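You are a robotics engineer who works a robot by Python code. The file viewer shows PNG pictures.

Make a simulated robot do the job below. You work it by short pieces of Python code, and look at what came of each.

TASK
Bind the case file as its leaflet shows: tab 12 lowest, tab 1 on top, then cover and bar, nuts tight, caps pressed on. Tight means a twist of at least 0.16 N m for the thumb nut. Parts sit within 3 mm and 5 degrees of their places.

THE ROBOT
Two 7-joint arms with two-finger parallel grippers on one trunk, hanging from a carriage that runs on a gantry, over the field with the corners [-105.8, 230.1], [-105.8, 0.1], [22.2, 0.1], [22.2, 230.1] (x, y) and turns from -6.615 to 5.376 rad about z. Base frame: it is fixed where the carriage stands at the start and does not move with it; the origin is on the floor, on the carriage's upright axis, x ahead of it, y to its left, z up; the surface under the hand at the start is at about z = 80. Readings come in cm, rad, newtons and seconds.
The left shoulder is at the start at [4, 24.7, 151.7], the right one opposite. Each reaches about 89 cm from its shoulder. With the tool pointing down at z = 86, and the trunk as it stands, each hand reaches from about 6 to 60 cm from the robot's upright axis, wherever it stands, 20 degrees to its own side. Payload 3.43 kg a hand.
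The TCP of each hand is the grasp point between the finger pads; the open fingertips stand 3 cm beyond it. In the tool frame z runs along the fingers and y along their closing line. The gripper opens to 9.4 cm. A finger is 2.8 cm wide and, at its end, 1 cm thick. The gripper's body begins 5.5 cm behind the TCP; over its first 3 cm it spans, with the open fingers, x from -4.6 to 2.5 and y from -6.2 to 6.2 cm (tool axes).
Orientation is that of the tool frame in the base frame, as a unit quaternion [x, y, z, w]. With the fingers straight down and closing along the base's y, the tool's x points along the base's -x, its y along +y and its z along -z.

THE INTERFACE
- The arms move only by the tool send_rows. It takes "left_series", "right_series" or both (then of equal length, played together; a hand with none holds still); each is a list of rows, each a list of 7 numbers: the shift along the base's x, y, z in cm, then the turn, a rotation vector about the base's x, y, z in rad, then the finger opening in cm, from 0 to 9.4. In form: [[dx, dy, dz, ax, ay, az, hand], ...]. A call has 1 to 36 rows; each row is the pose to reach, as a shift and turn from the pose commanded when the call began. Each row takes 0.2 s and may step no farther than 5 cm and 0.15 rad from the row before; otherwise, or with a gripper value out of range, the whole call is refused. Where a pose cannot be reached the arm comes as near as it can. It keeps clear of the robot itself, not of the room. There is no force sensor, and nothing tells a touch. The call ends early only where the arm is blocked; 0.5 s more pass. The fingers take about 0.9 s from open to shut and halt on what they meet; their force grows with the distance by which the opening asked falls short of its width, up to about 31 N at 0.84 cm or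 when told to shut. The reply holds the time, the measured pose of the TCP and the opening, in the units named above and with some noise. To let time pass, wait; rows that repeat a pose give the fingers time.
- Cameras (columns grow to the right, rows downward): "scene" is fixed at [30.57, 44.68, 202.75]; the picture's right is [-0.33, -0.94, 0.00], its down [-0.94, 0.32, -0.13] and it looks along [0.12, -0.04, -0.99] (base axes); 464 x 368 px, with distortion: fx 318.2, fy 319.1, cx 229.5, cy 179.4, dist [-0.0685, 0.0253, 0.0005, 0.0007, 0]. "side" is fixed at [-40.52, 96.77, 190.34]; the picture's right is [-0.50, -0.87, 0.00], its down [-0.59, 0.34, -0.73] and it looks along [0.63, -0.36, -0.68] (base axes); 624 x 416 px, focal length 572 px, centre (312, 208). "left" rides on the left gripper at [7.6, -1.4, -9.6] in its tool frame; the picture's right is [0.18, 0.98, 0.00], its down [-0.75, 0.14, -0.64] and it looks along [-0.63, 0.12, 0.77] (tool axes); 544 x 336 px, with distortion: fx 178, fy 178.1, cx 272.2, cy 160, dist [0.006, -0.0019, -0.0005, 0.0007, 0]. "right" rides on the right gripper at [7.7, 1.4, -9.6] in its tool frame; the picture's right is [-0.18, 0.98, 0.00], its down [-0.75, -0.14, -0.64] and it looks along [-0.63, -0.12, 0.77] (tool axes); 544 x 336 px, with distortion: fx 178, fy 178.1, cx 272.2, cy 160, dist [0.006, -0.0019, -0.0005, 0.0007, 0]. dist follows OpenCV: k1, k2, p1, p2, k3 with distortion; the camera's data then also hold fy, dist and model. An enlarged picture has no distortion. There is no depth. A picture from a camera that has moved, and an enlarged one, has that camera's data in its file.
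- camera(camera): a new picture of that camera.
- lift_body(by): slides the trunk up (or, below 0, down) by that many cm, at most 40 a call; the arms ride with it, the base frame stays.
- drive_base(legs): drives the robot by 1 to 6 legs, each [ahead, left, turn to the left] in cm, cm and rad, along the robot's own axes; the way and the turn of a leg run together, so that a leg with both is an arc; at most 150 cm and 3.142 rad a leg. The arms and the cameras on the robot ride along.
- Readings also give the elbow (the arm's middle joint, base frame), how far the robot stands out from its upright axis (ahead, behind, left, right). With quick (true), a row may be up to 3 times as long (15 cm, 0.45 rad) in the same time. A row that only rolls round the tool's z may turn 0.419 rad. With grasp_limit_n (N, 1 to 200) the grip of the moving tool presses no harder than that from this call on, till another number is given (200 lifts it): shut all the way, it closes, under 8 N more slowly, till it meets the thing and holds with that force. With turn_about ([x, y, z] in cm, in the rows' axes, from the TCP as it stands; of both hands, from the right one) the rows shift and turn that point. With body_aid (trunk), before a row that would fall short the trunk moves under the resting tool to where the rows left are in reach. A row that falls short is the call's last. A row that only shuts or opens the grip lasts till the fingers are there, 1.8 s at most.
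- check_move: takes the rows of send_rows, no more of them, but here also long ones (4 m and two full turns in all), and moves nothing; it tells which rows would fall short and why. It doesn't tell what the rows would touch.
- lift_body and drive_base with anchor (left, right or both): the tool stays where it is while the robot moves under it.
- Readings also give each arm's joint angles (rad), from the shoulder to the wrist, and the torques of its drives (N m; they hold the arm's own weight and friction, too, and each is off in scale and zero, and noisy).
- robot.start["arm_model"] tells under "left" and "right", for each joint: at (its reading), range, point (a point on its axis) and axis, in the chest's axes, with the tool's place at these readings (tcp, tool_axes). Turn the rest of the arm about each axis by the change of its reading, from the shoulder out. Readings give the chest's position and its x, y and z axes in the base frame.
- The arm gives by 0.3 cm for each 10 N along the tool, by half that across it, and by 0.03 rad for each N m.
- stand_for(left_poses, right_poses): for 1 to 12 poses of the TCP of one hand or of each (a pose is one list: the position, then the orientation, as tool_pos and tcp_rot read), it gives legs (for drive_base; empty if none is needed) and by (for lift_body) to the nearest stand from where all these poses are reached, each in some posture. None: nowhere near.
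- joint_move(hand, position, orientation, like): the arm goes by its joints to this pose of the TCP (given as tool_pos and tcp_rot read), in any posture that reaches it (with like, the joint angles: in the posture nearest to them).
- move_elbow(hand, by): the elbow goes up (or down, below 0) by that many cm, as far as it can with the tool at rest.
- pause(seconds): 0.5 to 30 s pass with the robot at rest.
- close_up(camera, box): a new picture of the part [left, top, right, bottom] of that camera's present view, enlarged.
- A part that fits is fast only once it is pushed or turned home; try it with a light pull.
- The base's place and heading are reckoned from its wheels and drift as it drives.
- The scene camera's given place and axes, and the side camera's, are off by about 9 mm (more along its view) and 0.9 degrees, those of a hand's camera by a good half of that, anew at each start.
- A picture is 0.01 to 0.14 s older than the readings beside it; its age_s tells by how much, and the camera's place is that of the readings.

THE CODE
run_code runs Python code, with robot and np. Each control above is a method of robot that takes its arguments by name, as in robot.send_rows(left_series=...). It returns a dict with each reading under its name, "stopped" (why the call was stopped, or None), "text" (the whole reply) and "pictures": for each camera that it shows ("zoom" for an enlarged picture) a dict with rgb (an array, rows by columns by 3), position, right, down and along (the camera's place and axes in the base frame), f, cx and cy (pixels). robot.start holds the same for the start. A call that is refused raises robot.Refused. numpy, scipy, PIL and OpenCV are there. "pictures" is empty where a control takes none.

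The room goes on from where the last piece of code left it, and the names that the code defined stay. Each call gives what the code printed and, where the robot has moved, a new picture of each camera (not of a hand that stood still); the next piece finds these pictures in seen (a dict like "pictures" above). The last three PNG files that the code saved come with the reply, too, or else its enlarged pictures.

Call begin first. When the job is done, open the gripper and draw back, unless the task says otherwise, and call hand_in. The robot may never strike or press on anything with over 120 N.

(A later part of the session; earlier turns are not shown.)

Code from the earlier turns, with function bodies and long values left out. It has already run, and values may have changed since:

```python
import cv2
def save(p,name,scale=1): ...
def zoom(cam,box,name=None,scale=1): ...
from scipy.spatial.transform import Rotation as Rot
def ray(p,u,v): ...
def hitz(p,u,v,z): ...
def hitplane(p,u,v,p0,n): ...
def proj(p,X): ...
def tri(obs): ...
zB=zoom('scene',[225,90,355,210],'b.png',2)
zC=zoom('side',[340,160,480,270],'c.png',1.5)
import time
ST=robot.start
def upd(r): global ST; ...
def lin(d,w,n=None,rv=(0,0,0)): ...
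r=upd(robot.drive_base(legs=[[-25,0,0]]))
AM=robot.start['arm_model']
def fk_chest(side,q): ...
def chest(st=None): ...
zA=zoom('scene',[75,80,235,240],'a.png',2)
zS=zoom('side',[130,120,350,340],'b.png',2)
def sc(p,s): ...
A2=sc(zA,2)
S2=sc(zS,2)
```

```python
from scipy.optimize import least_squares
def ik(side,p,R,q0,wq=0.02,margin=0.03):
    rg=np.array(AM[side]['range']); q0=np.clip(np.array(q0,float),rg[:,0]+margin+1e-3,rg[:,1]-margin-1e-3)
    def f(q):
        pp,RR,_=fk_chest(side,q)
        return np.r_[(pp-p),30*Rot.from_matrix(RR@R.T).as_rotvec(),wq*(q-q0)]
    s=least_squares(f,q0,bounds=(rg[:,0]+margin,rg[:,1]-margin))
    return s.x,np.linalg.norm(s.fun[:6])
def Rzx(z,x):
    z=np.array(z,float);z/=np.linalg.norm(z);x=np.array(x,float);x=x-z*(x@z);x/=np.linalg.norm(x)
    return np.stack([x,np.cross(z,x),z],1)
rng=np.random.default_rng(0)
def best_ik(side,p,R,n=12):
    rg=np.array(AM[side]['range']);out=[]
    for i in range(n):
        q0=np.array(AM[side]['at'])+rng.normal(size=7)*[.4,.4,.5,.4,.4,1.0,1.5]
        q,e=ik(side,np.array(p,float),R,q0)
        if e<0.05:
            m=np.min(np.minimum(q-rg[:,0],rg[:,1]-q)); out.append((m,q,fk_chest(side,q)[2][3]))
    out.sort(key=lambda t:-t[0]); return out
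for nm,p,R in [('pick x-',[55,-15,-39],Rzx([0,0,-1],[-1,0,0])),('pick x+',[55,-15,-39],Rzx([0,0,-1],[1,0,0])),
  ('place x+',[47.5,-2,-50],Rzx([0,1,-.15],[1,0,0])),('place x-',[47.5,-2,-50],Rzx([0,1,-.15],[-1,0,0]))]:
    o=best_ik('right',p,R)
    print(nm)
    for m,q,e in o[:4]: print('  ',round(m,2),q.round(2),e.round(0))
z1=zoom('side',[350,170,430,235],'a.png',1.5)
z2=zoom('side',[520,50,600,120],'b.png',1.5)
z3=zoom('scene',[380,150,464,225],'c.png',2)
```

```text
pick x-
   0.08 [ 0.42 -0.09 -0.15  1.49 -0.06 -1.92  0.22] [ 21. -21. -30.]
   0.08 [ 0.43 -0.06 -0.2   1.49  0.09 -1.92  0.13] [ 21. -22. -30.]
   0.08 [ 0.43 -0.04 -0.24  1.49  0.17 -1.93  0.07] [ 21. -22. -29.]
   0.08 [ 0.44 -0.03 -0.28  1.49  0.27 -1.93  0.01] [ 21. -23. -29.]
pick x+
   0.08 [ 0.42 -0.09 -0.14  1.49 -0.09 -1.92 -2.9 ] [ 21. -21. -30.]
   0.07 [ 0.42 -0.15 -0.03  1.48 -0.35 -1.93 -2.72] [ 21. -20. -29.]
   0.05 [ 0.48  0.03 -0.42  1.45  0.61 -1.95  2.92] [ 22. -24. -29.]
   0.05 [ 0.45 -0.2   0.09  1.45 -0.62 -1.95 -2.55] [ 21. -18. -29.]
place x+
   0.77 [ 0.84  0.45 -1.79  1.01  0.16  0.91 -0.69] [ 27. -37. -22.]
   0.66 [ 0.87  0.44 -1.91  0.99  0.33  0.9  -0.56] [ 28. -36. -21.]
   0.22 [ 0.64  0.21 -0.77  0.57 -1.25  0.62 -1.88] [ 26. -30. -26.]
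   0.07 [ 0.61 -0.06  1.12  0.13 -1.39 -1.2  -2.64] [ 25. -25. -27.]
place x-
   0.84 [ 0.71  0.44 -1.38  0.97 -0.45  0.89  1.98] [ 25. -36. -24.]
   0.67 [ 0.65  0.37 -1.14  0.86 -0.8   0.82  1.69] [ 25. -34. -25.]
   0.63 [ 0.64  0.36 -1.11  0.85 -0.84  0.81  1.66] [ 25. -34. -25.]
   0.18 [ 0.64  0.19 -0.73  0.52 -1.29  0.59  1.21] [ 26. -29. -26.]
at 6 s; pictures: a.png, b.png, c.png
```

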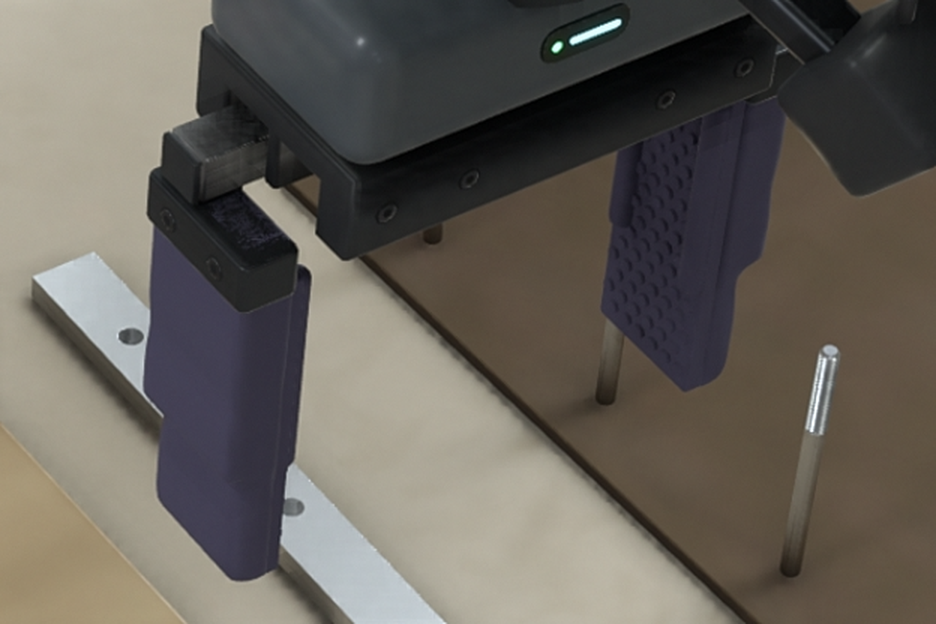

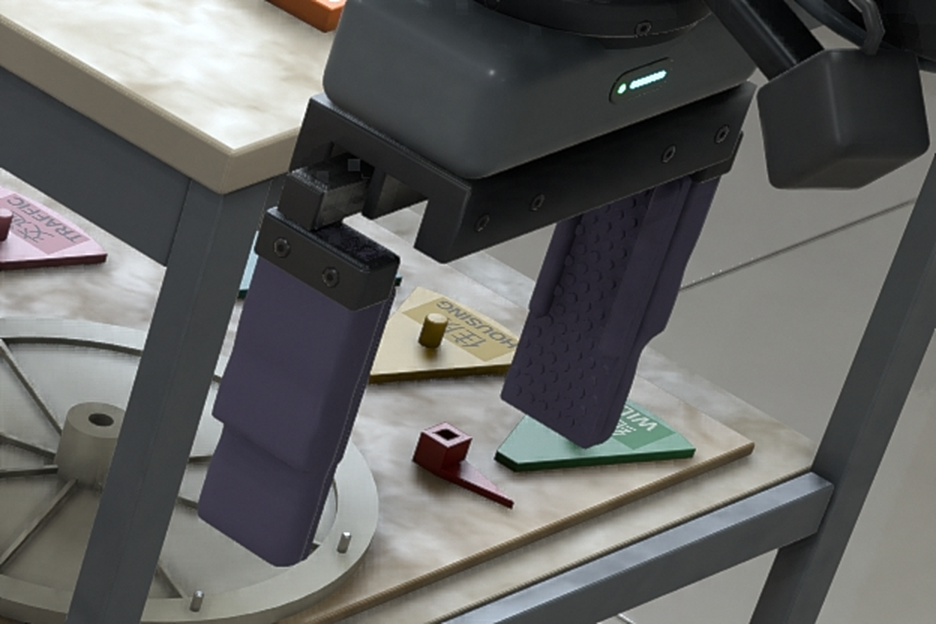

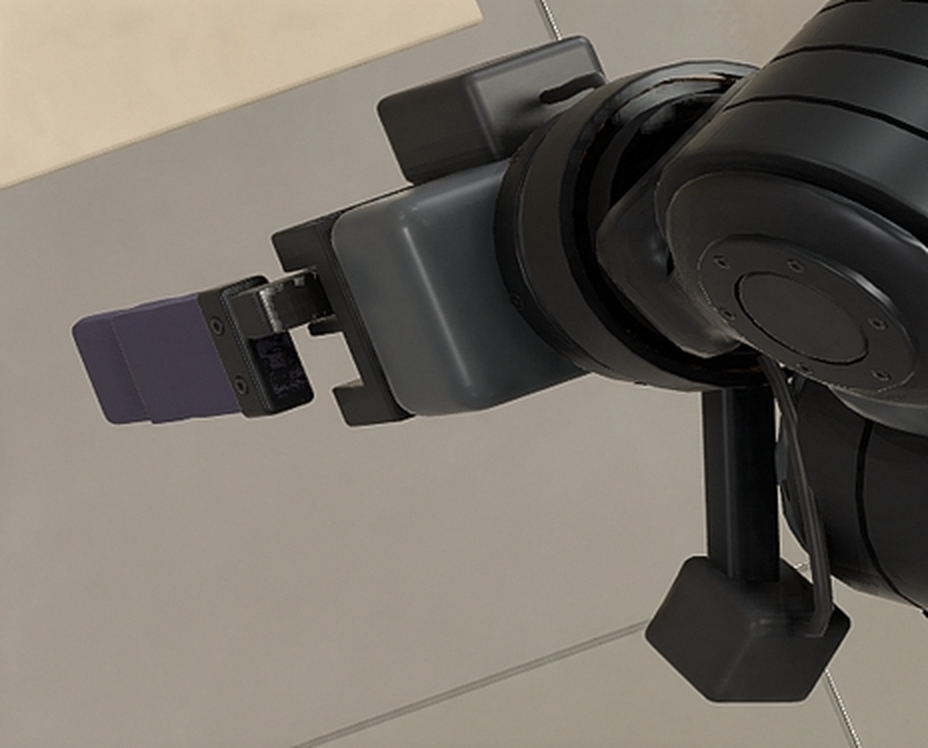

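```python
def pose(side,st=None):
    st=st or ST
    return np.array(st[side+'_tool_pos'],float),Rot.from_quat(st[side+'_tcp_rot']).as_matrix()
W={'left':9.4,'right':9.4}
def brief(r=None):
    r=r or ST
    for s in ('left','right'):
        print(s,r[s+'_tool_pos'],r[s+'_tcp_rot'],r[s+'_width'],r[s+'_joint angles'])
    print('base',r['robot x, y, heading'],r['chest position'],r['chest axes'][0],'t',r['clock'])
def warn(r):
    ex=[l for l in r['text'].split('\n') if any(k in l for k in ('reach','block','short','stop','bump','cut'))]
    if r['stopped'] or ex: print('!!',r['stopped'],ex)
    return bool(r['stopped'] or ex)
def send(side,rows,**kw):
    r=upd(getattr(robot,'send_rows')(**{side+'_series':[[float(x) for x in row] for row in rows]},**kw)); W[side]=rows[-1][6]
    r['bad']=warn(r); return r
def rel(side,d=(0,0,0),rv=(0,0,0),w=None,step=3.0,astep=0.1,n=None,ease=True,hold=0,**kw):
    d=np.array(d,float);rv=np.array(rv,float); w=W[side] if w is None else w
    if n is None: n=int(max(1,np.ceil(np.linalg.norm(d)/step),np.ceil(np.linalg.norm(rv)/astep)))
    t=np.arange(1,n+1)/n
    if ease and n>=4: t=0.5*t+0.5*(1-np.cos(np.pi*t))/2
    rows=[list(d*s)+list(rv*s)+[w] for s in t]
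    rows+= [rows[-1]]*hold
    if len(rows)>36:
        assert 'turn_about' not in kw
        r=rel(side,d/2,rv/2,w,step,astep,None,ease,0,**kw)
        if r['bad']: return r
        return rel(side,d/2,rv/2,w,step,astep,None,ease,hold,**kw)
    return send(side,rows,**kw)
def goto(side,p=None,R=None,w=None,**kw):
    p0,R0=pose(side)
    d=np.zeros(3) if p is None else np.array(p,float)-p0
    rv=np.zeros(3) if R is None else Rot.from_matrix(R@R0.T).as_rotvec()
    return rel(side,d,rv,w,**kw)
def chk(side,p,R):
    p0,R0=pose(side); d=np.array(p,float)-p0; rv=Rot.from_matrix(R@R0.T).as_rotvec()
    return robot.check_move(**{side+'_series':[[float(x) for x in list(d)+list(rv)+[W[side]]]]})['text']
def grip(side,w,**kw): return send(side,[[0,0,0,0,0,0,w]],**kw)
def lift(by,**kw):
    r=upd(robot.lift_body(by=float(by),**kw)); r['bad']=warn(r); return r
def basepose():
    c,C=chest(); return np.array([c[0],c[1],np.arctan2(C[1,0],C[0,0])])
def drive_to(x,y,h=0.0,**kw):
    b=basepose(); c,s=np.cos(b[2]),np.sin(b[2]); dx,dy=x-b[0],y-b[1]
    r=upd(robot.drive_base(legs=[[float(c*dx+s*dy),float(-s*dx+c*dy),float(h-b[2])]],**kw)); r['bad']=warn(r); return r
DOWN=Rzx([0,0,-1],[-1,0,0])
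r=drive_to(0,22); brief()
print(chk('left',[45,50,112],DOWN)); print(chk('right',[50,15,105],DOWN))
```

```text
left [43.04, 69.16, 120.36] [0.002, 1.0, 0.0, 0.0] 9.42 [0.134, 0.347, 0.164, 1.681, 0.824, -2.009, -0.995]
right [49.84, 20.43, 124.69] [0.002, 1.0, 0.0, 0.0] 9.38 [0.391, -0.175, -0.445, 1.559, 0.047, -1.984, 0.433]
base [-0.09, 22.51, -0.005] [0.2, 22.53, 161.65] [1.0, -0.0035, 0.0] t 8.9
left hand would fall short: row 1 (row 1: the arm would meet the robot's body; short by 21.0 cm and 0.0 rad; another posture of the arm reaches the last pose; with body_aid the robot looks for a place from which the rows are in reach)
every row is in reach
at 9 s; pictures: scene, right, left, side
```

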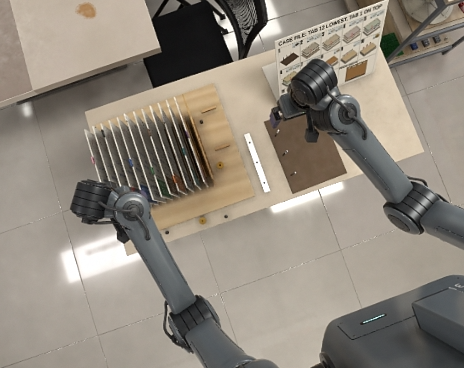

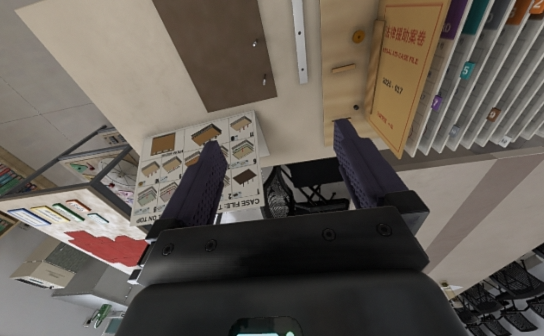

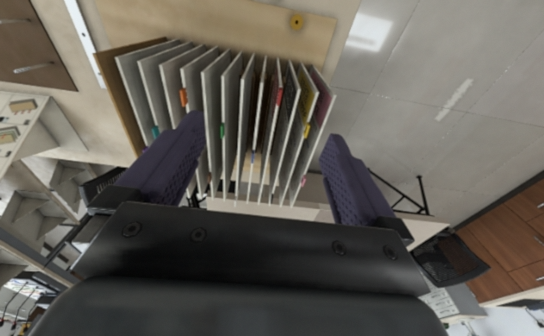

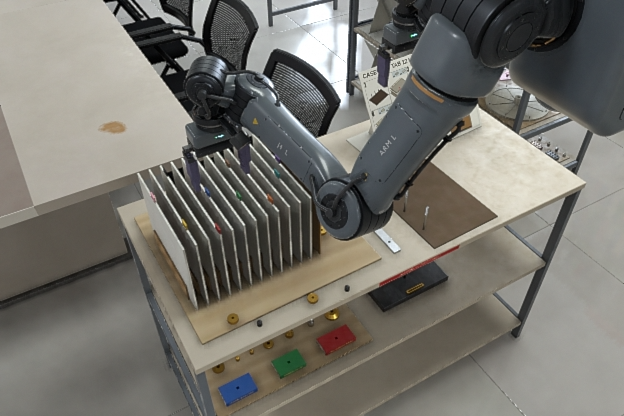

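```python
c,C=chest()
for p,R in [([12,42,-62],Rzx([0.3,0,-1],[-1,0,0])),([15,40,-60],DOWN),([18,40,-55],Rzx([0.6,0,-1],[-1,0,0]))]:
    o=best_ik('left',p,R,6)
    for m,q,e in o[:2]: print(p,round(m,2),q.round(2),e.round(0))
print(chk('left',[43,69,113],DOWN))
r=drive_to(-25,22)
r=rel('left',[0,0,-12]); brief()
```

```text
[12, 42, -62] 0.36 [-0.77 -0.04  0.66  1.81 -0.74 -0.69  0.14] [-18.  25. -26.]
[12, 42, -62] 0.3 [-0.73 -0.1   0.73  1.81 -0.78 -0.72  0.08] [-17.  23. -27.]
[15, 40, -60] 0.03 [-0.43 -0.37  0.86  1.91 -0.46 -1.34 -0.46] [ -8.  15. -30.]
[15, 40, -60] 0.03 [-0.43 -0.37  0.86  1.91 -0.45 -1.34 -0.48] [ -8.  15. -30.]
[18, 40, -55] 0.14 [-1.01  0.29  0.36  2.04 -0.41 -0.45  0.47] [-22.  35. -20.]
[18, 40, -55] 0.06 [-1.09  0.6   0.16  2.04 -0.14 -0.42  0.66] [-19.  44. -15.]
every row is in reach
left [18.48, 68.79, 108.38] [0.002, 1.0, 0.0, 0.0] 9.42 [0.19, 0.106, 0.363, 1.386, 0.775, -1.616, -1.15]
right [25.32, 20.09, 124.8] [0.002, 1.0, 0.0, 0.0] 9.38 [0.391, -0.175, -0.445, 1.559, 0.047, -1.984, 0.433]
base [-24.31, 21.85, -0.007] [-24.37, 21.95, 161.62] [1.0, -0.0035, 0.0] t 12.1
at 12 s; pictures: scene, right, left, side
```

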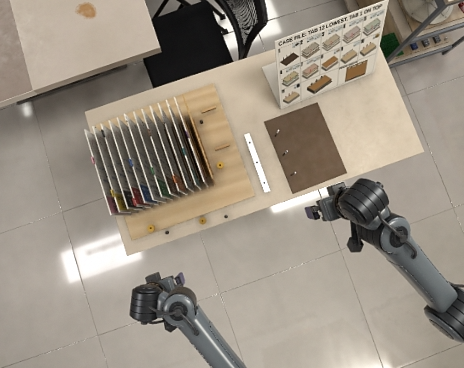

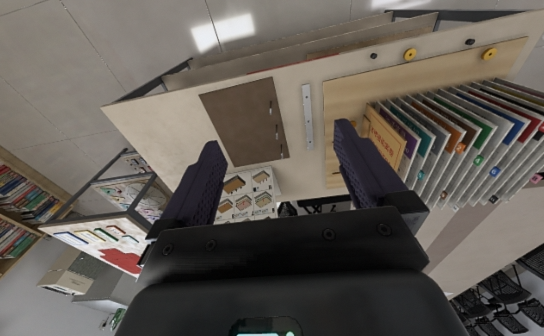

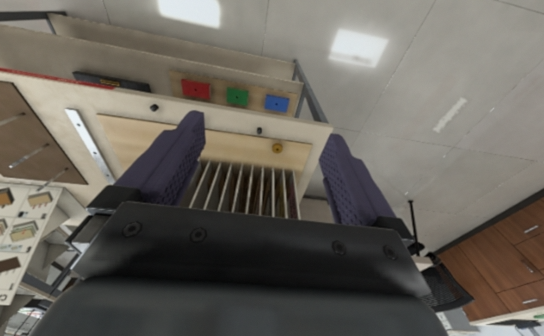

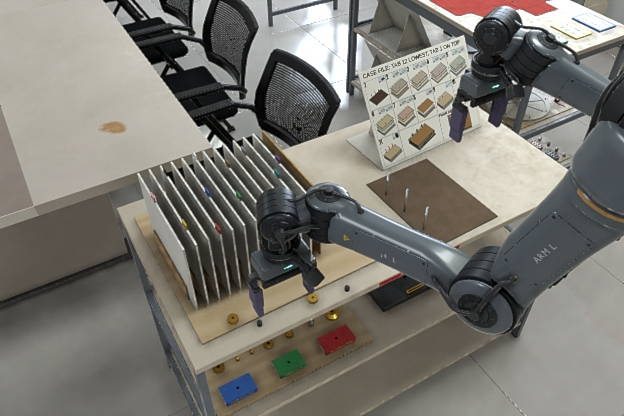

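```python
c,C=chest()
RPARK=Rzx([0.3,0,-1],[-1,0,0])
print(chk('left',c+C@np.array([12,42,-62]),C@RPARK))
r=goto('left',c+C@np.array([12,42,-62]),C@RPARK,step=4); brief()
SIZE={'scene':(464,368),'side':(624,416),'left':(544,336),'right':(544,336)}
def pic(cam): 
    r=robot.camera(camera=cam); return r['pictures'][cam]
def zoom_at(cam,uv,k=6.0,name=None,scale=1):
    w,h=SIZE[cam]; bw,bh=w/k,h/k
    l=int(round(np.clip(uv[0]-bw/2,0,w-bw-1))); t=int(round(np.clip(uv[1]-bh/2,0,h-bh-1)))
    return zoom(cam,[l,t,l+int(np.ceil(bw)),t+int(np.ceil(bh))],name,scale)
def basis(n):
    n=np.array(n,float);n/=np.linalg.norm(n)
    a=np.array([1.,0,0]) if abs(n[0])<0.9 else np.array([0,1.,0])
    e1=a-n*(a@n);e1/=np.linalg.norm(e1);return e1,np.cross(n,e1)
def rectify(p,X0,half,res=0.02,n=(0,0,1),e=None):
    e1,e2=basis(n) if e is None else e
    hx,hy=(half,half) if np.isscalar(half) else half
    a=np.arange(-round(hx/res),round(hx/res)+1)*res; b=np.arange(-round(hy/res),round(hy/res)+1)*res
    G=np.array(X0)[None,None]+a[None,:,None]*e1-b[:,None,None]*e2
    uv=proj(p,G.reshape(-1,3)).reshape(len(b),len(a),2).astype(np.float32)
    im=cv2.remap(p['rgb'],uv[...,0],uv[...,1],cv2.INTER_CUBIC,borderMode=cv2.BORDER_REPLICATE)
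    return im,G
def find_circle(p,X0,rad,search=1.0,n=(0,0,1),sign=1,res=0.02,sig=0.03,arc=None):
    im,G=rectify(p,X0,search+rad+0.2,res,n)
    g=cv2.GaussianBlur(im.astype(np.float32),(0,0),1.0)
    m=int((rad+0.15)/res); yy,xx=np.mgrid[-m:m+1,-m:m+1]*res; rr=np.hypot(xx,yy)+1e-9
    ring=np.exp(-(rr-rad)**2/(2*sig**2))
    if arc is not None: ring=ring*((xx*arc[0]-yy*arc[1])/rr>arc[2])
    ring/=ring.sum()
    gr=g.mean(2); gx=cv2.Sobel(gr,cv2.CV_32F,1,0)/8; gy=cv2.Sobel(gr,cv2.CV_32F,0,1)/8
    mag=np.hypot(gx,gy); s=1/np.sqrt(mag+1.0); gx*=s; gy*=s
    if sign==0:
        kx,ky=xx/rr,yy/rr; mg=np.hypot(gx,gy)+1e-6
        resp=cv2.filter2D((gx*gx-gy*gy)/mg,-1,(ring*(kx*kx-ky*ky)).astype(np.float32))+cv2.filter2D(2*gx*gy/mg,-1,(ring*2*kx*ky).astype(np.float32))
    else:
        resp=sign*(cv2.filter2D(gx,-1,(ring*xx/rr).astype(np.float32))+cv2.filter2D(gy,-1,(ring*yy/rr).astype(np.float32)))
    H=resp.shape[0]; c0=H//2; Y,X=np.mgrid[:H,:H]; resp=np.where(np.hypot(X-c0,Y-c0)*res<=search,resp,-9)
    iy,ix=np.unravel_index(np.argmax(resp),resp.shape)
    Xc=G[iy,ix]; vis=im.copy()
    for a in np.linspace(0,2*np.pi,16,endpoint=False): cv2.circle(vis,(int(round(ix+rad/res*np.cos(a))),int(round(iy+rad/res*np.sin(a)))),1,(255,0,0),-1)
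    return dict(X=Xc,uv=proj(p,Xc)[0],score=float(resp[iy,ix]),vis=vis)
def montage(ims,name,cols=6,size=180,labels=None):
    rows=(len(ims)+cols-1)//cols; M=np.zeros((rows*size,cols*size,3),np.uint8)
    for i,im in enumerate(ims):
        t=cv2.resize(np.ascontiguousarray(im),(size,size),interpolation=cv2.INTER_AREA if im.shape[0]>size else cv2.INTER_CUBIC)
        if labels: cv2.putText(t,str(labels[i]),(3,14),cv2.FONT_HERSHEY_SIMPLEX,0.45,(0,255,0),1)
        M[(i//cols)*size:(i//cols+1)*size,(i%cols)*size:(i%cols+1)*size]=t
    save(M,name)
F={}
for n,a,s in [('B1',(299,577),(351,464)),('B2',(254,453),(250,356)),('B3',(210,330),(155,255))]:
    F[n]=tri([(sc(zB,2),*a),(sc(zC,1.5),*s)])[0]
F.update(N1=np.array([37.25,73.53,81.99]),N2=np.array([33.61,54.31,81.16]),N3=tri([(A2,770,399),(S2,934,414)])[0],P1=np.array([38.94,16.46,89.1]),P2=np.array([47.32,16.64,89.0]),P3=np.array([55.78,16.76,88.65]),
  C1=np.array([33.67,68.41,81.3]),C2=np.array([32.19,45.41,81.4]))
F['C3']=hitz(A2,684,199,81.5)
print(F)
t0=time.time();ims=[];lab=[];FIX={'scene':{},'side':{}}
for cam in ('scene','side'):
    p=pic(cam)
    for n in F:
        z=zoom_at(cam,proj(p,F[n])[0]); FIX[cam][n]=z
        ims.append(rectify(z,F[n],2.0)[0]);lab.append(cam+n)
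print(time.time()-t0)
montage(ims,'a.png',6,200,lab)
```

```text
every row is in reach
left [-12.12, 63.96, 99.66] [0.001, 0.99, 0.003, 0.144] 9.42 [-0.726, -0.099, 0.724, 1.805, -0.771, -0.73, 0.07]
right [25.32, 20.08, 124.8] [0.002, 1.0, 0.0, 0.0] 9.38 [0.391, -0.173, -0.447, 1.559, 0.052, -1.984, 0.429]
base [-24.31, 21.85, -0.007] [-24.37, 21.94, 161.63] [1.0, -0.0035, 0.0001] t 16.9
{'B1': array([39.7568818 , 27.2198885 , 80.58970355]), 'B2': array([48.12521616, 27.20516509, 80.50318209]), 'B3': array([56.58532913, 27.15125289, 80.33484907]), 'N1': array([37.25, 73.53, 81.99]), 'N2': array([33.61, 54.31, 81.16]), 'N3': array([51.57619092, 41.09195775, 81.92106821]), 'P1': array([38.94, 16.46, 89.1 ]), 'P2': array([47.32, 16.64, 89.  ]), 'P3': array([55.78, 16.76, 88.65]), 'C1': array([33.67, 68.41, 81.3 ]), 'C2': array([32.19, 45.41, 81.4 ]), 'C3': array([70.65220222, 42.61463093, 81.5       ])}
16.302809953689575
at 17 s; pictures: scene, left, side, a.png
```

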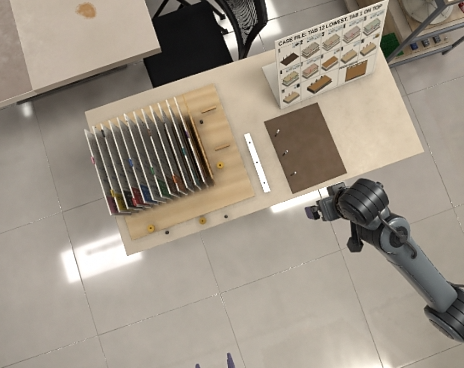

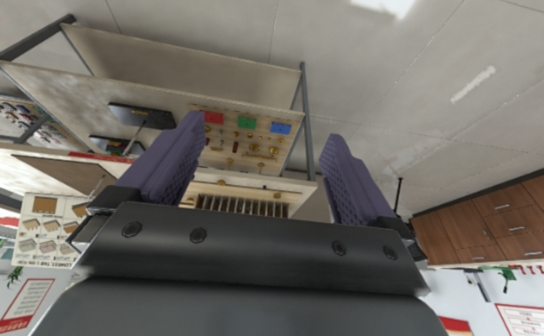

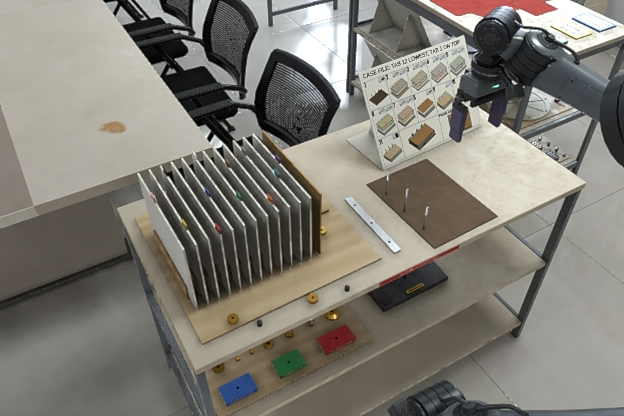

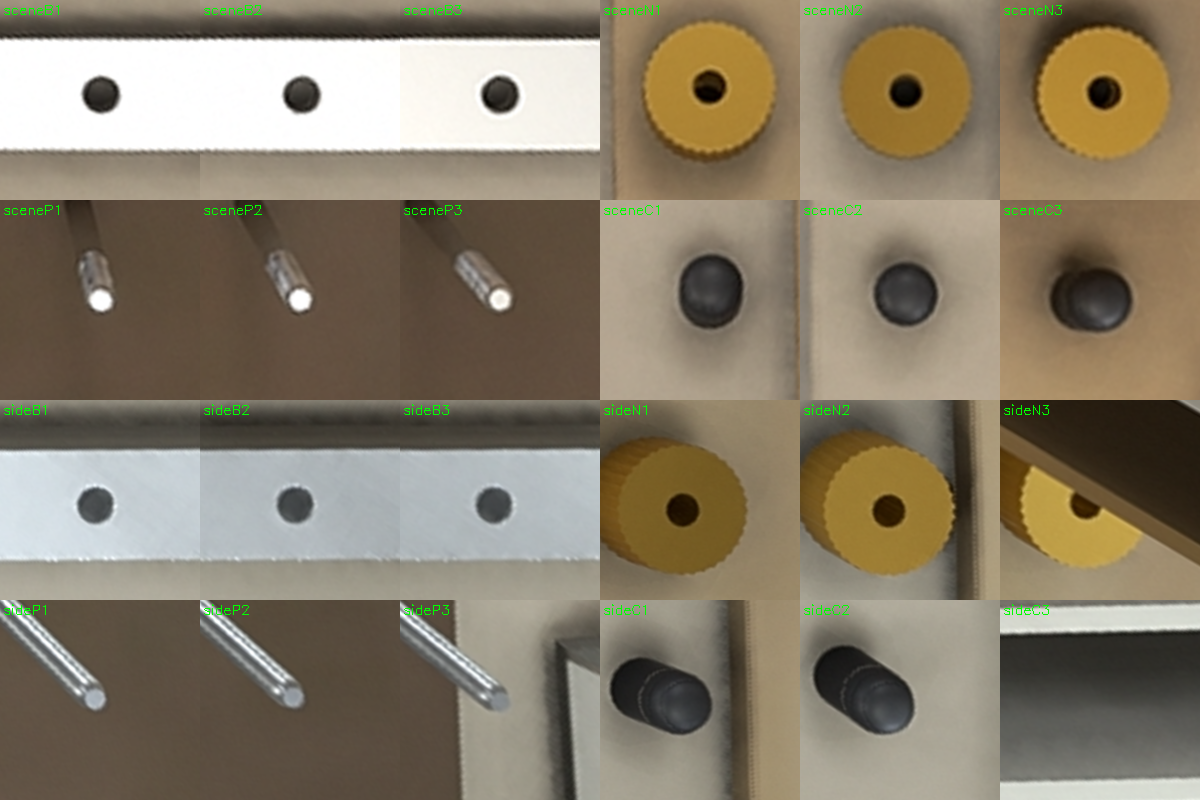

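```python
r=rel('right',[0,0,-8])
r=drive_to(0,22); lift(-8); brief()
def yawR(a,tilt=0.0): return Rot.from_rotvec([0,0,a]).as_matrix()@Rot.from_rotvec([0,-tilt,0]).as_matrix()@DOWN
VIEWS=[]
def capture(side,names,k=4.0):
    p=pic(side); v=dict(cam=side,full=p,pose=pose(side),z={})
    for n in names:
        d=F[n]-p['position']
        if d@p['along']<0.4*np.linalg.norm(d): continue
        u=proj(p,F[n])[0]
        if 15<u[0]<529 and 8<u[1]<200:
            v['z'][n]=zoom_at(side,u,k)
    VIEWS.append(v); return v
names=['B1','B2','B3','P1','P2','P3','N1','N2','N3']
plan=[([42,20,108],0,0),([42,20,99],0,-0.15),([45,10,104],0.9,0),([50,12,98],1.5,-0.1),([38,28,110],1.0,-0.1),([36,26,108],0.2,0.1),([46,28,108],-0.9,0),([48,25,104],-1.5,-0.2)]
for p,a,t in plan:
    tx=chk('right',p,yawR(a,t))
    if 'every row' not in tx: print('skip',p,tx); continue
    r=goto('right',p,yawR(a,t))
    if r['bad']: break
    v=capture('right',names); print(p,list(v['z']),ST['right_joint angles'])
ims=[];lab=[]
for i,v in enumerate(VIEWS):
    for n,z in v['z'].items(): ims.append(rectify(z,F[n],2.5)[0]);lab.append(f'{i}{n}')
montage(ims,'a.png',10,130,lab)
```

```text
left [11.94, 64.22, 91.64] [-0.002, 0.99, 0.004, 0.144] 9.42 [-0.726, -0.099, 0.726, 1.805, -0.773, -0.73, 0.07]
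right [49.61, 20.5, 108.75] [-0.001, 1.0, 0.0, 0.001] 9.38 [0.337, -0.157, -0.452, 1.41, 0.054, -1.78, 0.424]
base [0.24, 22.41, 0.002] [-0.19, 22.1, 153.64] [1.0, 0.0014, 0.0001] t 21.5
[42, 20, 108] ['B1', 'B2', 'B3', 'P1', 'P2', 'P3', 'N3'] [0.145, -0.066, -0.557, 1.674, 0.073, -1.831, 0.489]
[42, 20, 99] ['B1', 'B2', 'B3', 'P1', 'P2', 'N3'] [0.178, -0.154, -0.449, 1.325, 0.063, -1.688, 0.412]
[45, 10, 104] ['B1', 'B2', 'B3', 'P1', 'P2', 'P3', 'N2', 'N3'] [0.112, -0.089, -0.154, 1.599, -0.401, -1.738, -0.333]
[50, 12, 98] ['B1', 'B2', 'B3', 'P1', 'P2', 'P3'] [0.363, -0.01, -0.36, 1.15, -0.567, -1.525, -0.592]
[38, 28, 110] ['B1', 'B2', 'B3', 'P1', 'P2', 'P3', 'N1', 'N2', 'N3'] [1.386, -0.117, -1.92, 1.379, -1.307, -0.073, 2.084]
[36, 26, 108] ['B1', 'B2', 'B3', 'P1', 'P2', 'P3', 'N2', 'N3'] [1.302, 0.059, -1.89, 1.641, -1.236, -0.38, 2.941]
skip [46, 28, 108] right hand would fall short: row 1 (row 1: joint 5, 7 at its end (1 is at the shoulder); short by 7.6 cm and 0.838 rad; the last pose is in reach with the trunk moved by -5.0 cm; with body_aid the robot looks for a place from which the rows are in reach)
skip [48, 25, 104] right hand would fall short: row 1 (row 1: joint 5, 7 at its end (1 is at the shoulder); short by 9.4 cm and 1.326 rad; another posture of the arm reaches the last pose; with body_aid the robot looks for a place from which the rows are in reach)
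at 35 s; pictures: scene, right, left, side, a.png
```

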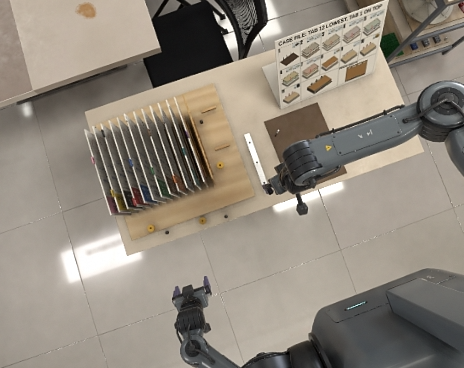

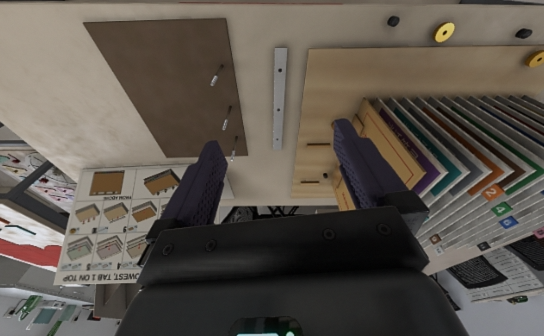

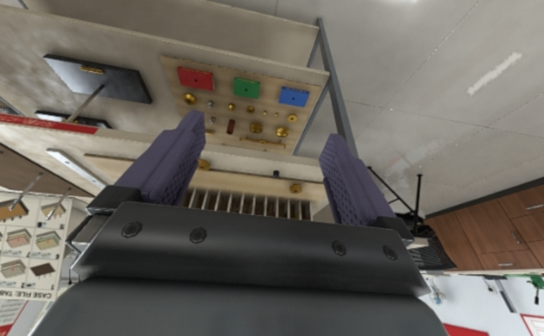

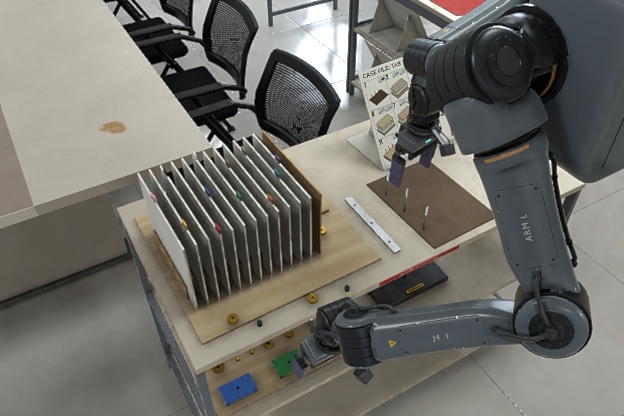

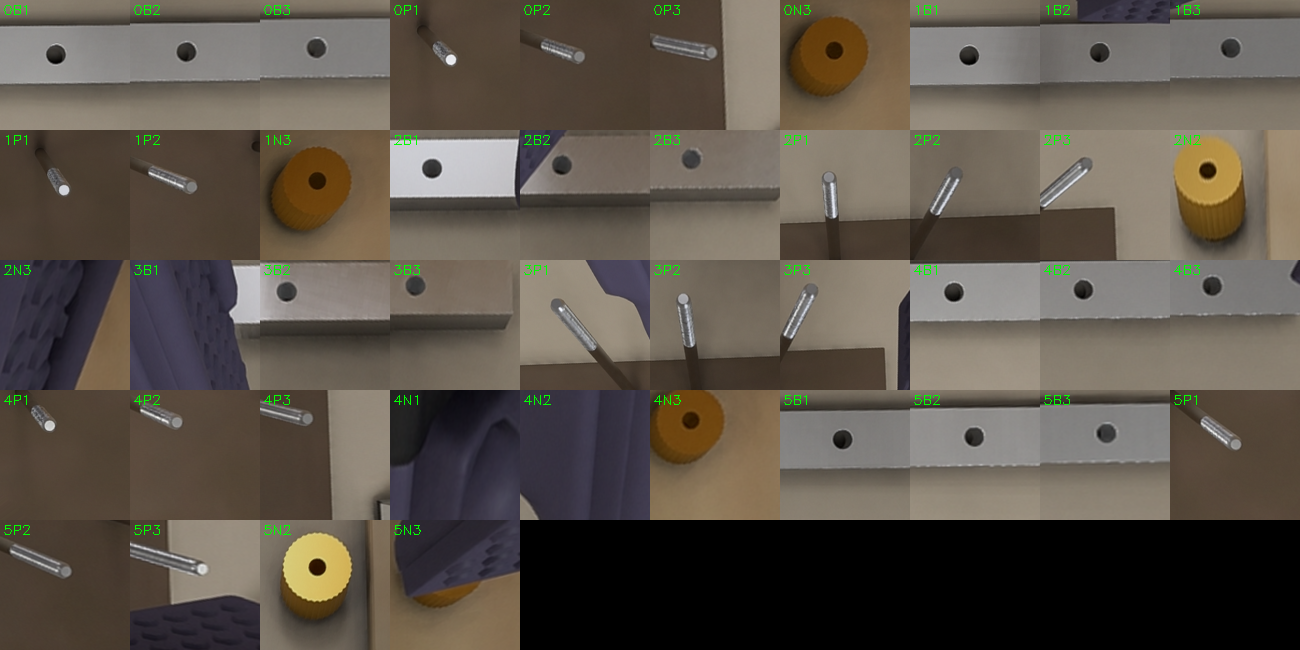

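```python
man={'0P1':(60,60),'0P2':(59,57),'0P3':(61,53),'1P1':(64,60),'1P2':(61,57),'2P1':(49,47),'2P2':(46,43),'2P3':(46,33),'3P1':(37,43),'3P2':(33,39),'3P3':(31,29),'4P1':(50,36),'4P2':(47,32),'4P3':(47,28),'5P1':(66,54),'5P2':(66,51),'5P3':(72,49)}
bad={'2N3','3B1','4N1','4N2','5N3'}
OBS=[];ims=[];lab=[]
RAD={'B':0.37,'N':0.33,'P':0.21}
for i,v in enumerate(VIEWS):
    for n,z in v['z'].items():
        k=f'{i}{n}'
        if k in bad: continue
        if n[0]=='P':
            a=man[k]; X0=F[n]+np.array([(a[0]-64.5)/26,-(a[1]-64.5)/26,0]); o=find_circle(z,X0,0.2,0.06,sign=0)
        else: o=find_circle(z,F[n],RAD[n[0]],2.2)
        OBS.append(('right',i,n,z,o['uv'])); ims.append(find_circle(z,o['X'],RAD[n[0]],0.02,sign=0)['vis']);lab.append(k)
for cam in FIX:
    for n,z in FIX[cam].items():
        if n[0]=='C' or (cam=='side' and n=='N3'): continue
        if n[0]=='P':
            X0=F[n]+(np.array([0,0,0]) if cam=='scene' else np.array([-0.1,0.04,0])); o=find_circle(z,X0,0.21,0.08,sign=-1 if cam=='scene' else 0)
        else: o=find_circle(z,F[n],RAD[n[0]],0.8)
        OBS.append((cam,-1,n,z,o['uv'])); ims.append(find_circle(z,o['X'],RAD[n[0]],0.02,sign=0)['vis']);lab.append(cam+n)
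montage(ims,'a.png',10,120,lab)
def corr(p,x):
    # x: rotvec (camera axes), shift (camera axes)
    M=np.stack([p['right'],p['down'],p['along']],1); U,_,Vt=np.linalg.svd(M); M=U@Vt
    q=dict(p); q['position']=np.array(p['position'])+M@x[3:]; M2=M@Rot.from_rotvec(x[:3]).as_matrix()
    q['right'],q['down'],q['along']=M2.T; return q
def bundle(OBS,cams=('scene','side','right')):
    ns=sorted({o[2] for o in OBS}); vs=sorted({o[1] for o in OBS if o[1]>=0})
    def unpack(x):
        cal={c:x[6*i:6*i+6] for i,c in enumerate(cams)}; k=6*len(cams)
        P={n:x[k+3*i:k+3*i+3] for i,n in enumerate(ns)}; k+=3*len(ns)
        V={v:x[k+6*i:k+6*i+6] for i,v in enumerate(vs)}
        return cal,P,V
    def res(x,only=False):
        cal,P,V=unpack(x); r=[]
        for cam,i,n,z,uv in OBS:
            q=corr(z,cal[cam]+(V[i] if i>=0 else 0)); d=np.linalg.norm(P[n]-q['position'])
            r+=list((proj(q,P[n])[0]-uv)/q['f']*d/0.02)
        if only: return np.array(r).reshape(-1,2)*0.02
        for c in cams:
            s=1 if c in('scene','side') else 0.55
            r+=list(cal[c][:3]/(0.012*s))+list(cal[c][3:]/(0.7*s))
        for v in vs: r+=list(V[v][:3]/0.0012)+list(V[v][3:]/0.04)
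        r+=[(P['B1'][2]-P['B3'][2])/0.03,(P['P1'][2]-P['P3'][2])/0.03]
        return np.array(r)
    x0=np.r_[np.zeros(6*len(cams)),np.concatenate([F[n] for n in ns]),np.zeros(6*len(vs))]
    s=least_squares(res,x0,loss='soft_l1',f_scale=2.0,x_scale='jac')
    cal,P,V=unpack(s.x); e=res(s.x,True)
    sd=np.sqrt(np.diag(np.linalg.inv(s.jac.T@s.jac)))
    return cal,P,V,e,unpack(sd)
CAL,P,V,e,sd=bundle(OBS)
np.set_printoptions(precision=3,suppress=True,linewidth=160)
for c in CAL: print(c,CAL[c],sd[0][c])
for n in P: print(n,P[n],sd[1][n])
for v in V: print(v,V[v])
print('rms',np.sqrt((e**2).mean()),[(o[0],o[1],o[2],x) for o,x in zip(OBS,e) if np.abs(x).max()>0.05])
print(ST['right_elbow'])
```

```text
scene [-0.011  0.004  0.002 -0.192 -0.245  0.441] [0.003 0.003 0.003 0.372 0.3   0.343]
side [ 0.001  0.004  0.009 -0.344  0.624 -1.113] [0.002 0.003 0.003 0.405 0.309 0.419]
right [-0.002 -0.011  0.008 -0.116 -0.836 -0.499] [0.001 0.002 0.002 0.059 0.142 0.193]
B1 [38.633 27.433 80.67 ] [0.052 0.056 0.236]
B2 [46.94  27.408 80.667] [0.048 0.05  0.237]
B3 [55.255 27.371 80.672] [0.054 0.052 0.238]
N1 [36.452 73.721 81.944] [0.151 0.147 0.261]
N2 [32.684 54.472 81.144] [0.105 0.106 0.244]
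N3 [50.488 41.251 81.947] [0.074 0.069 0.239]
P1 [37.898 16.541 88.891] [0.05  0.053 0.23 ]
P2 [46.205 16.761 88.919] [0.043 0.046 0.231]
P3 [54.539 16.982 88.885] [0.047 0.049 0.232]
0 [-0.002  0.    -0.     0.01   0.032  0.017]
1 [ 0.001 -0.     0.001  0.013 -0.028  0.023]
2 [-0.001  0.     0.     0.032  0.048 -0.049]
3 [-0.     0.    -0.    -0.003 -0.     0.039]
4 [ 0.001 -0.001 -0.001 -0.05  -0.023 -0.033]
5 [ 0.001  0.    -0.    -0.009 -0.03  -0.006]
rms 0.007465152069475128 []
[36.38, -1.41, 143.76]
at 35 s; pictures: a.png
```

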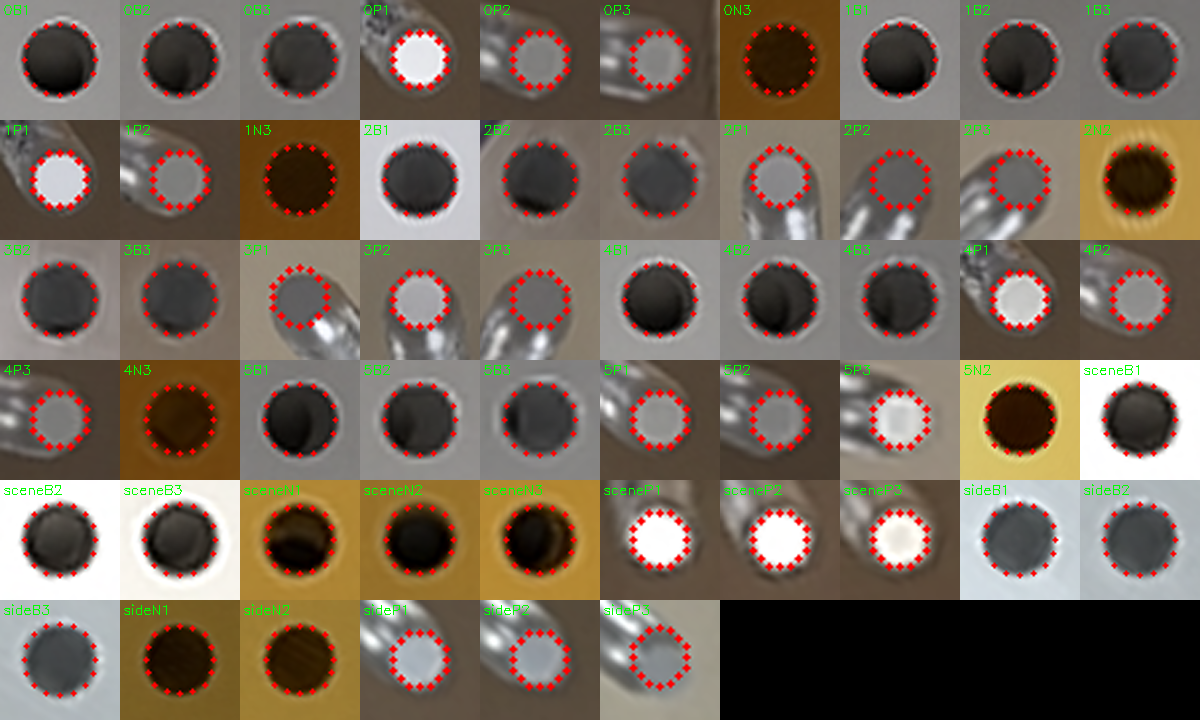

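```python
F.update(P)
def cal(p,cam): return corr(p,CAL[cam])
A2c=cal(A2,'scene');S2c=cal(S2,'side')
for n,a,s in [('8 far',(138,233),(240,203)),('8 near',(262,630),(411,490)),('8 bot',(358,630),(462,716)),('cov far',(597,72),(711,41)),('cov near',(737,441),(931,280)),('cov bot',(748,488),(929,505)),
   ('12 near',(460,566),(640,398)),('cap1',(526,711),(698,762)),('cap2',(797,636),(1029,630)),('table',(138,152),(160,333)),('rackc',(191,210),(223,370))]:
    X,e=tri([(A2c,*a),(S2c,*s)]); print(n,X.round(2),np.round(e,2))
sp=cal(seen['scene'],'scene')
p0=robot.start['pictures']
print('leaflet',tri([(cal(p0['scene'],'scene'),275,40),(cal(p0['side'],'side'),358,72)]),tri([(cal(p0['scene'],'scene'),280,110),(cal(p0['side'],'side'),381,170)]))
qa,_=ik('right',np.array([55,-15,-39.]),DOWN,[0.42,-0.09,-0.15,1.49,-0.06,-1.92,0.22])
RPL=Rzx([0,1,0],[1,0,0])
qb,_=ik('right',np.array([46.2,-4,-50.]),RPL,[0.84,0.45,-1.79,1.01,0.16,0.91,-0.69])
print(qa,qb)
sheet_pts=np.array([[x,0,z] for x in(-15,15) for z in(-2,20.5)])
for t in np.linspace(0,1,11):
    p,R,pts=fk_chest('right',qa+(qb-qa)*t); S=p+sheet_pts@R.T
    print(round(t,1),p.round(0),R[:,2].round(2),S.min(0).round(0),S.max(0).round(0),pts[3].round(0))
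```

```text
8 far [ 73.15  80.06 101.74] [0.05 0.05]
8 near [ 43.58  79.77 101.87] [0.06 0.06]
8 bot [43.68 79.71 80.94] [0.05 0.05]
cov far [ 73.77  45.78 101.66] [0.08 0.08]
cov near [ 45.37  44.86 100.4 ] [0.18 0.18]
cov bot [44.18 45.43 80.92] [0.05 0.05]
12 near [ 43.28  65.68 102.22] [0. 0.]
cap1 [32.84 68.62 81.25] [0.07 0.07]
cap2 [31.25 45.62 81.26] [0.01 0.01]
table [89.19 85.72 80.05] [0. 0.]
rackc [82.74 82.86 80.13] [0.03 0.03]
leaflet (array([ 79.379,  11.782, 106.543]), [0.029529178496265122, 0.029529178496264127]) (array([63.819, 11.867, 80.986]), [0.2988855610282827, 0.2988855610282648])
[ 0.42  -0.088 -0.147  1.494 -0.057 -1.923  0.224] [ 0.726  0.446 -1.683  0.913  0.223  1.096 -0.695]
0.0 [ 55. -15. -39.] [ 0.  0. -1.] [ 40. -15. -60.] [ 70. -15. -37.] [ 21. -21. -30.]
0.1 [ 60. -12. -40.] [ 0.27 -0.02 -0.96] [ 46. -15. -63.] [ 80.  -9. -34.] [ 21. -23. -29.]
0.2 [ 64.  -9. -40.] [ 0.51  0.01 -0.86] [ 52. -15. -64.] [ 87.  -2. -31.] [ 22. -24. -29.]
0.3 [ 67.  -5. -40.] [ 0.69  0.09 -0.72] [ 58. -14. -63.] [ 89.   6. -29.] [ 23. -25. -28.]
0.4 [ 68.  -2. -40.] [ 0.8   0.22 -0.55] [ 63. -13. -61.] [ 88.  14. -29.] [ 23. -27. -28.]
0.5 [ 68.   1. -41.] [ 0.84  0.38 -0.39] [ 65. -11. -58.] [ 86.  21. -31.] [ 24. -28. -27.]
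0.6 [ 66.   3. -42.] [ 0.79  0.56 -0.25] [ 59.  -9. -55.] [ 88.  26. -34.] [ 24. -30. -27.]
0.7 [ 62.   4. -44.] [ 0.67  0.73 -0.14] [ 51.  -7. -52.] [ 86.  29. -38.] [ 25. -31. -26.]
0.8 [ 58.   3. -46.] [ 0.48  0.87 -0.07] [ 44.  -6. -51.] [ 80.  29. -42.] [ 25. -33. -26.]
0.9 [ 52.   1. -48.] [ 0.25  0.97 -0.03] [ 37.  -5. -50.] [ 72.  24. -47.] [ 25. -35. -25.]
1.0 [ 46.  -4. -50.] [ 0.  1. -0.] [ 31.  -6. -50.] [ 61.  17. -50.] [ 25. -36. -24.]
at 35 s; pictures: none, as the robot has not moved
```

```python
ZTOP=162.3
def trunk_to(z): 
    d=z-chest()[0][2]
    if abs(d)>0.03: return lift(d)
trunk_to(ZTOP); drive_to(-28,5)
def jmove(side,pc,Rc,like):
    c,C=chest(); r=upd(robot.joint_move(hand=side,position=[float(x) for x in c+C@np.array(pc)],orientation=[float(x) for x in Rot.from_matrix(C@Rc).as_quat()],like=[float(x) for x in like])); r['bad']=warn(r); return r
r=jmove('right',[55,-15,-39],DOWN,qa); brief()
def jpath(side,q0,q1,n):
    t=np.arange(1,n+1)/n; t=0.4*t+0.6*(1-np.cos(np.pi*t))/2
    return [fk_chest(side,np.array(q0)+(np.array(q1)-np.array(q0))*s)[:2] for s in t]
def follow(side,poses,w=None,check=False):
    # poses in chest frame
    c,C=chest(); p0,R0=pose(side); w=W[side] if w is None else w
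    rows=[list(c+C@p-p0)+list(Rot.from_matrix(C@R@R0.T).as_rotvec())+[w] for p,R in poses]
    if check: return robot.check_move(**{side+'_series':[[float(x) for x in r] for r in rows]})['text']
    return send(side,rows)
def flip(q0,q1,n=40,w=None):
    ps=jpath('right',q0,q1,n)
    for k in range(0,n,n//2):
        tx=follow('right',ps[k:k+n//2],w,True)
        if 'every row' not in tx: print(tx); return False
        r=follow('right',ps[k:k+n//2],w); print(ST['right_joint angles'],ST['right_elbow'])
        if r['bad']: return False
    return True
print(flip(qa,qb)); brief()
```

```text
Traceback (most recent call last):
  File "code15", line 9, in <module>
    r=jmove('right',[55,-15,-39],DOWN,qa); brief()
  File "code15", line 8, in jmove
    c,C=chest(); r=upd(robot.joint_move(hand=side,position=[float(x) for x in c+C@np.array(pc)],orientation=[float(x) for x in Rot.from_matrix(C@Rc).as_quat()],like=[float(x) for x in like])); r['bad']=warn(r); return r
                       ~~~~~~~~~~~~~~~~^^^^^^^^^^^^^^^^^^^^^^^^^^^^^^^^^^^^^^^^^^^^^^^^^^^^^^^^^^^^^^^^^^^^^^^^^^^^^^^^^^^^^^^^^^^^^^^^^^^^^^^^^^^^^^^^^^^^^^^^^^^^^^^^^^^^^^^^^^^^^^^^^^^^^^^
Refused: it found no way there; nothing moved
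at 39 s; pictures: scene, right, left, side
```

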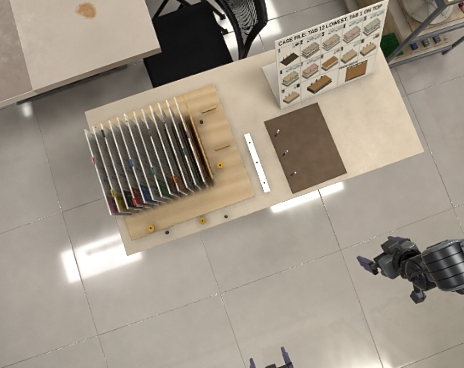

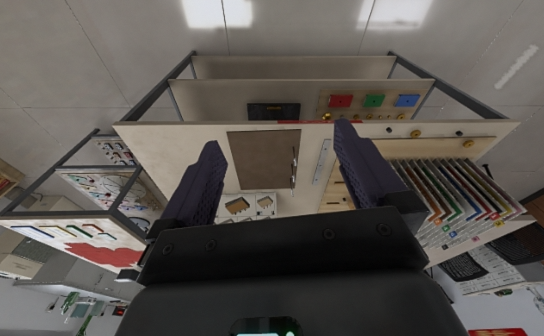

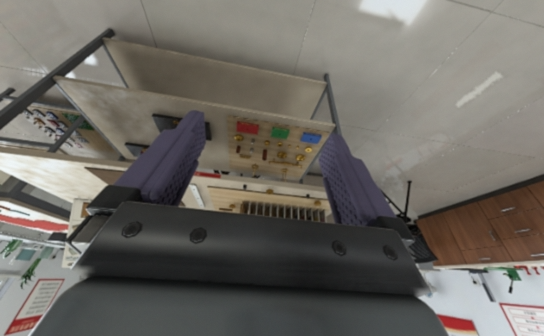

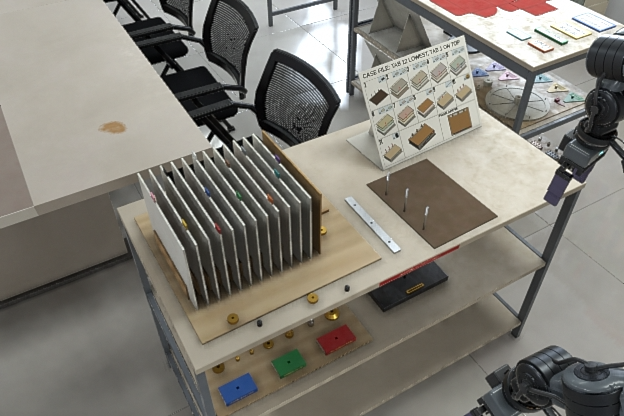

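```python
def jpath(side,q0,q1,n):
    t=np.arange(1,n+1)/n; t=0.4*t+0.6*(1-np.cos(np.pi*t))/2
    return [fk_chest(side,np.array(q0)+(np.array(q1)-np.array(q0))*s)[:2] for s in t]
def follow(side,poses,w=None,check=False):
    c,C=chest(); p0,R0=pose(side); w=W[side] if w is None else w
    rows=[list(c+C@p-p0)+list(Rot.from_matrix(C@R@R0.T).as_rotvec())+[w] for p,R in poses]
    if check: return robot.check_move(**{side+'_series':[[float(x) for x in r] for r in rows]})['text']
    return send(side,rows)
def flip(q0,q1,n=40,w=None):
    ps=jpath('right',q0,q1,n)
    for k in range(0,n,n//2):
        tx=follow('right',ps[k:k+n//2],w,True)
        if 'every row' not in tx: print(tx); return False
        r=follow('right',ps[k:k+n//2],w); print(ST['right_joint angles'],ST['right_elbow'])
        if r['bad']: return False
    return True
brief()
q2,_=ik('right',np.array([50,-15,-47.]),DOWN,qa); print(q2)
try:
    jmove('right',[50,-15,-47],DOWN,q2)
except robot.Refused as e:
    print(e); print(flip(ST['right_joint angles'],q2))
brief()
```

```text
left [-15.88, 47.2, 100.0] [-0.002, 0.99, 0.003, 0.144] 9.42 [-0.724, -0.101, 0.726, 1.805, -0.773, -0.73, 0.068]
right [8.24, 8.85, 116.47] [-0.101, 0.994, 0.007, 0.048] 9.38 [1.311, 0.065, -1.901, 1.653, -1.22, -0.38, 2.946]
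base [-27.68, 5.22, 0.003] [-27.96, 5.19, 162.04] [1.0, 0.0014, -0.0001] t 38.7
[ 0.231 -0.055 -0.182  1.536 -0.056 -1.773  0.245]
left [-15.92, 47.17, 100.0] [-0.002, 0.99, 0.003, 0.144] 9.42 [-0.726, -0.101, 0.726, 1.806, -0.775, -0.731, 0.07]
right [21.98, -9.63, 114.93] [-0.002, 1.0, 0.001, -0.001] 9.38 [0.229, -0.059, -0.175, 1.538, -0.077, -1.775, 0.257]
base [-27.72, 5.19, 0.003] [-28.0, 5.16, 161.99] [1.0, 0.0014, 0.0] t 42.5
at 43 s; pictures: scene, right, side
```

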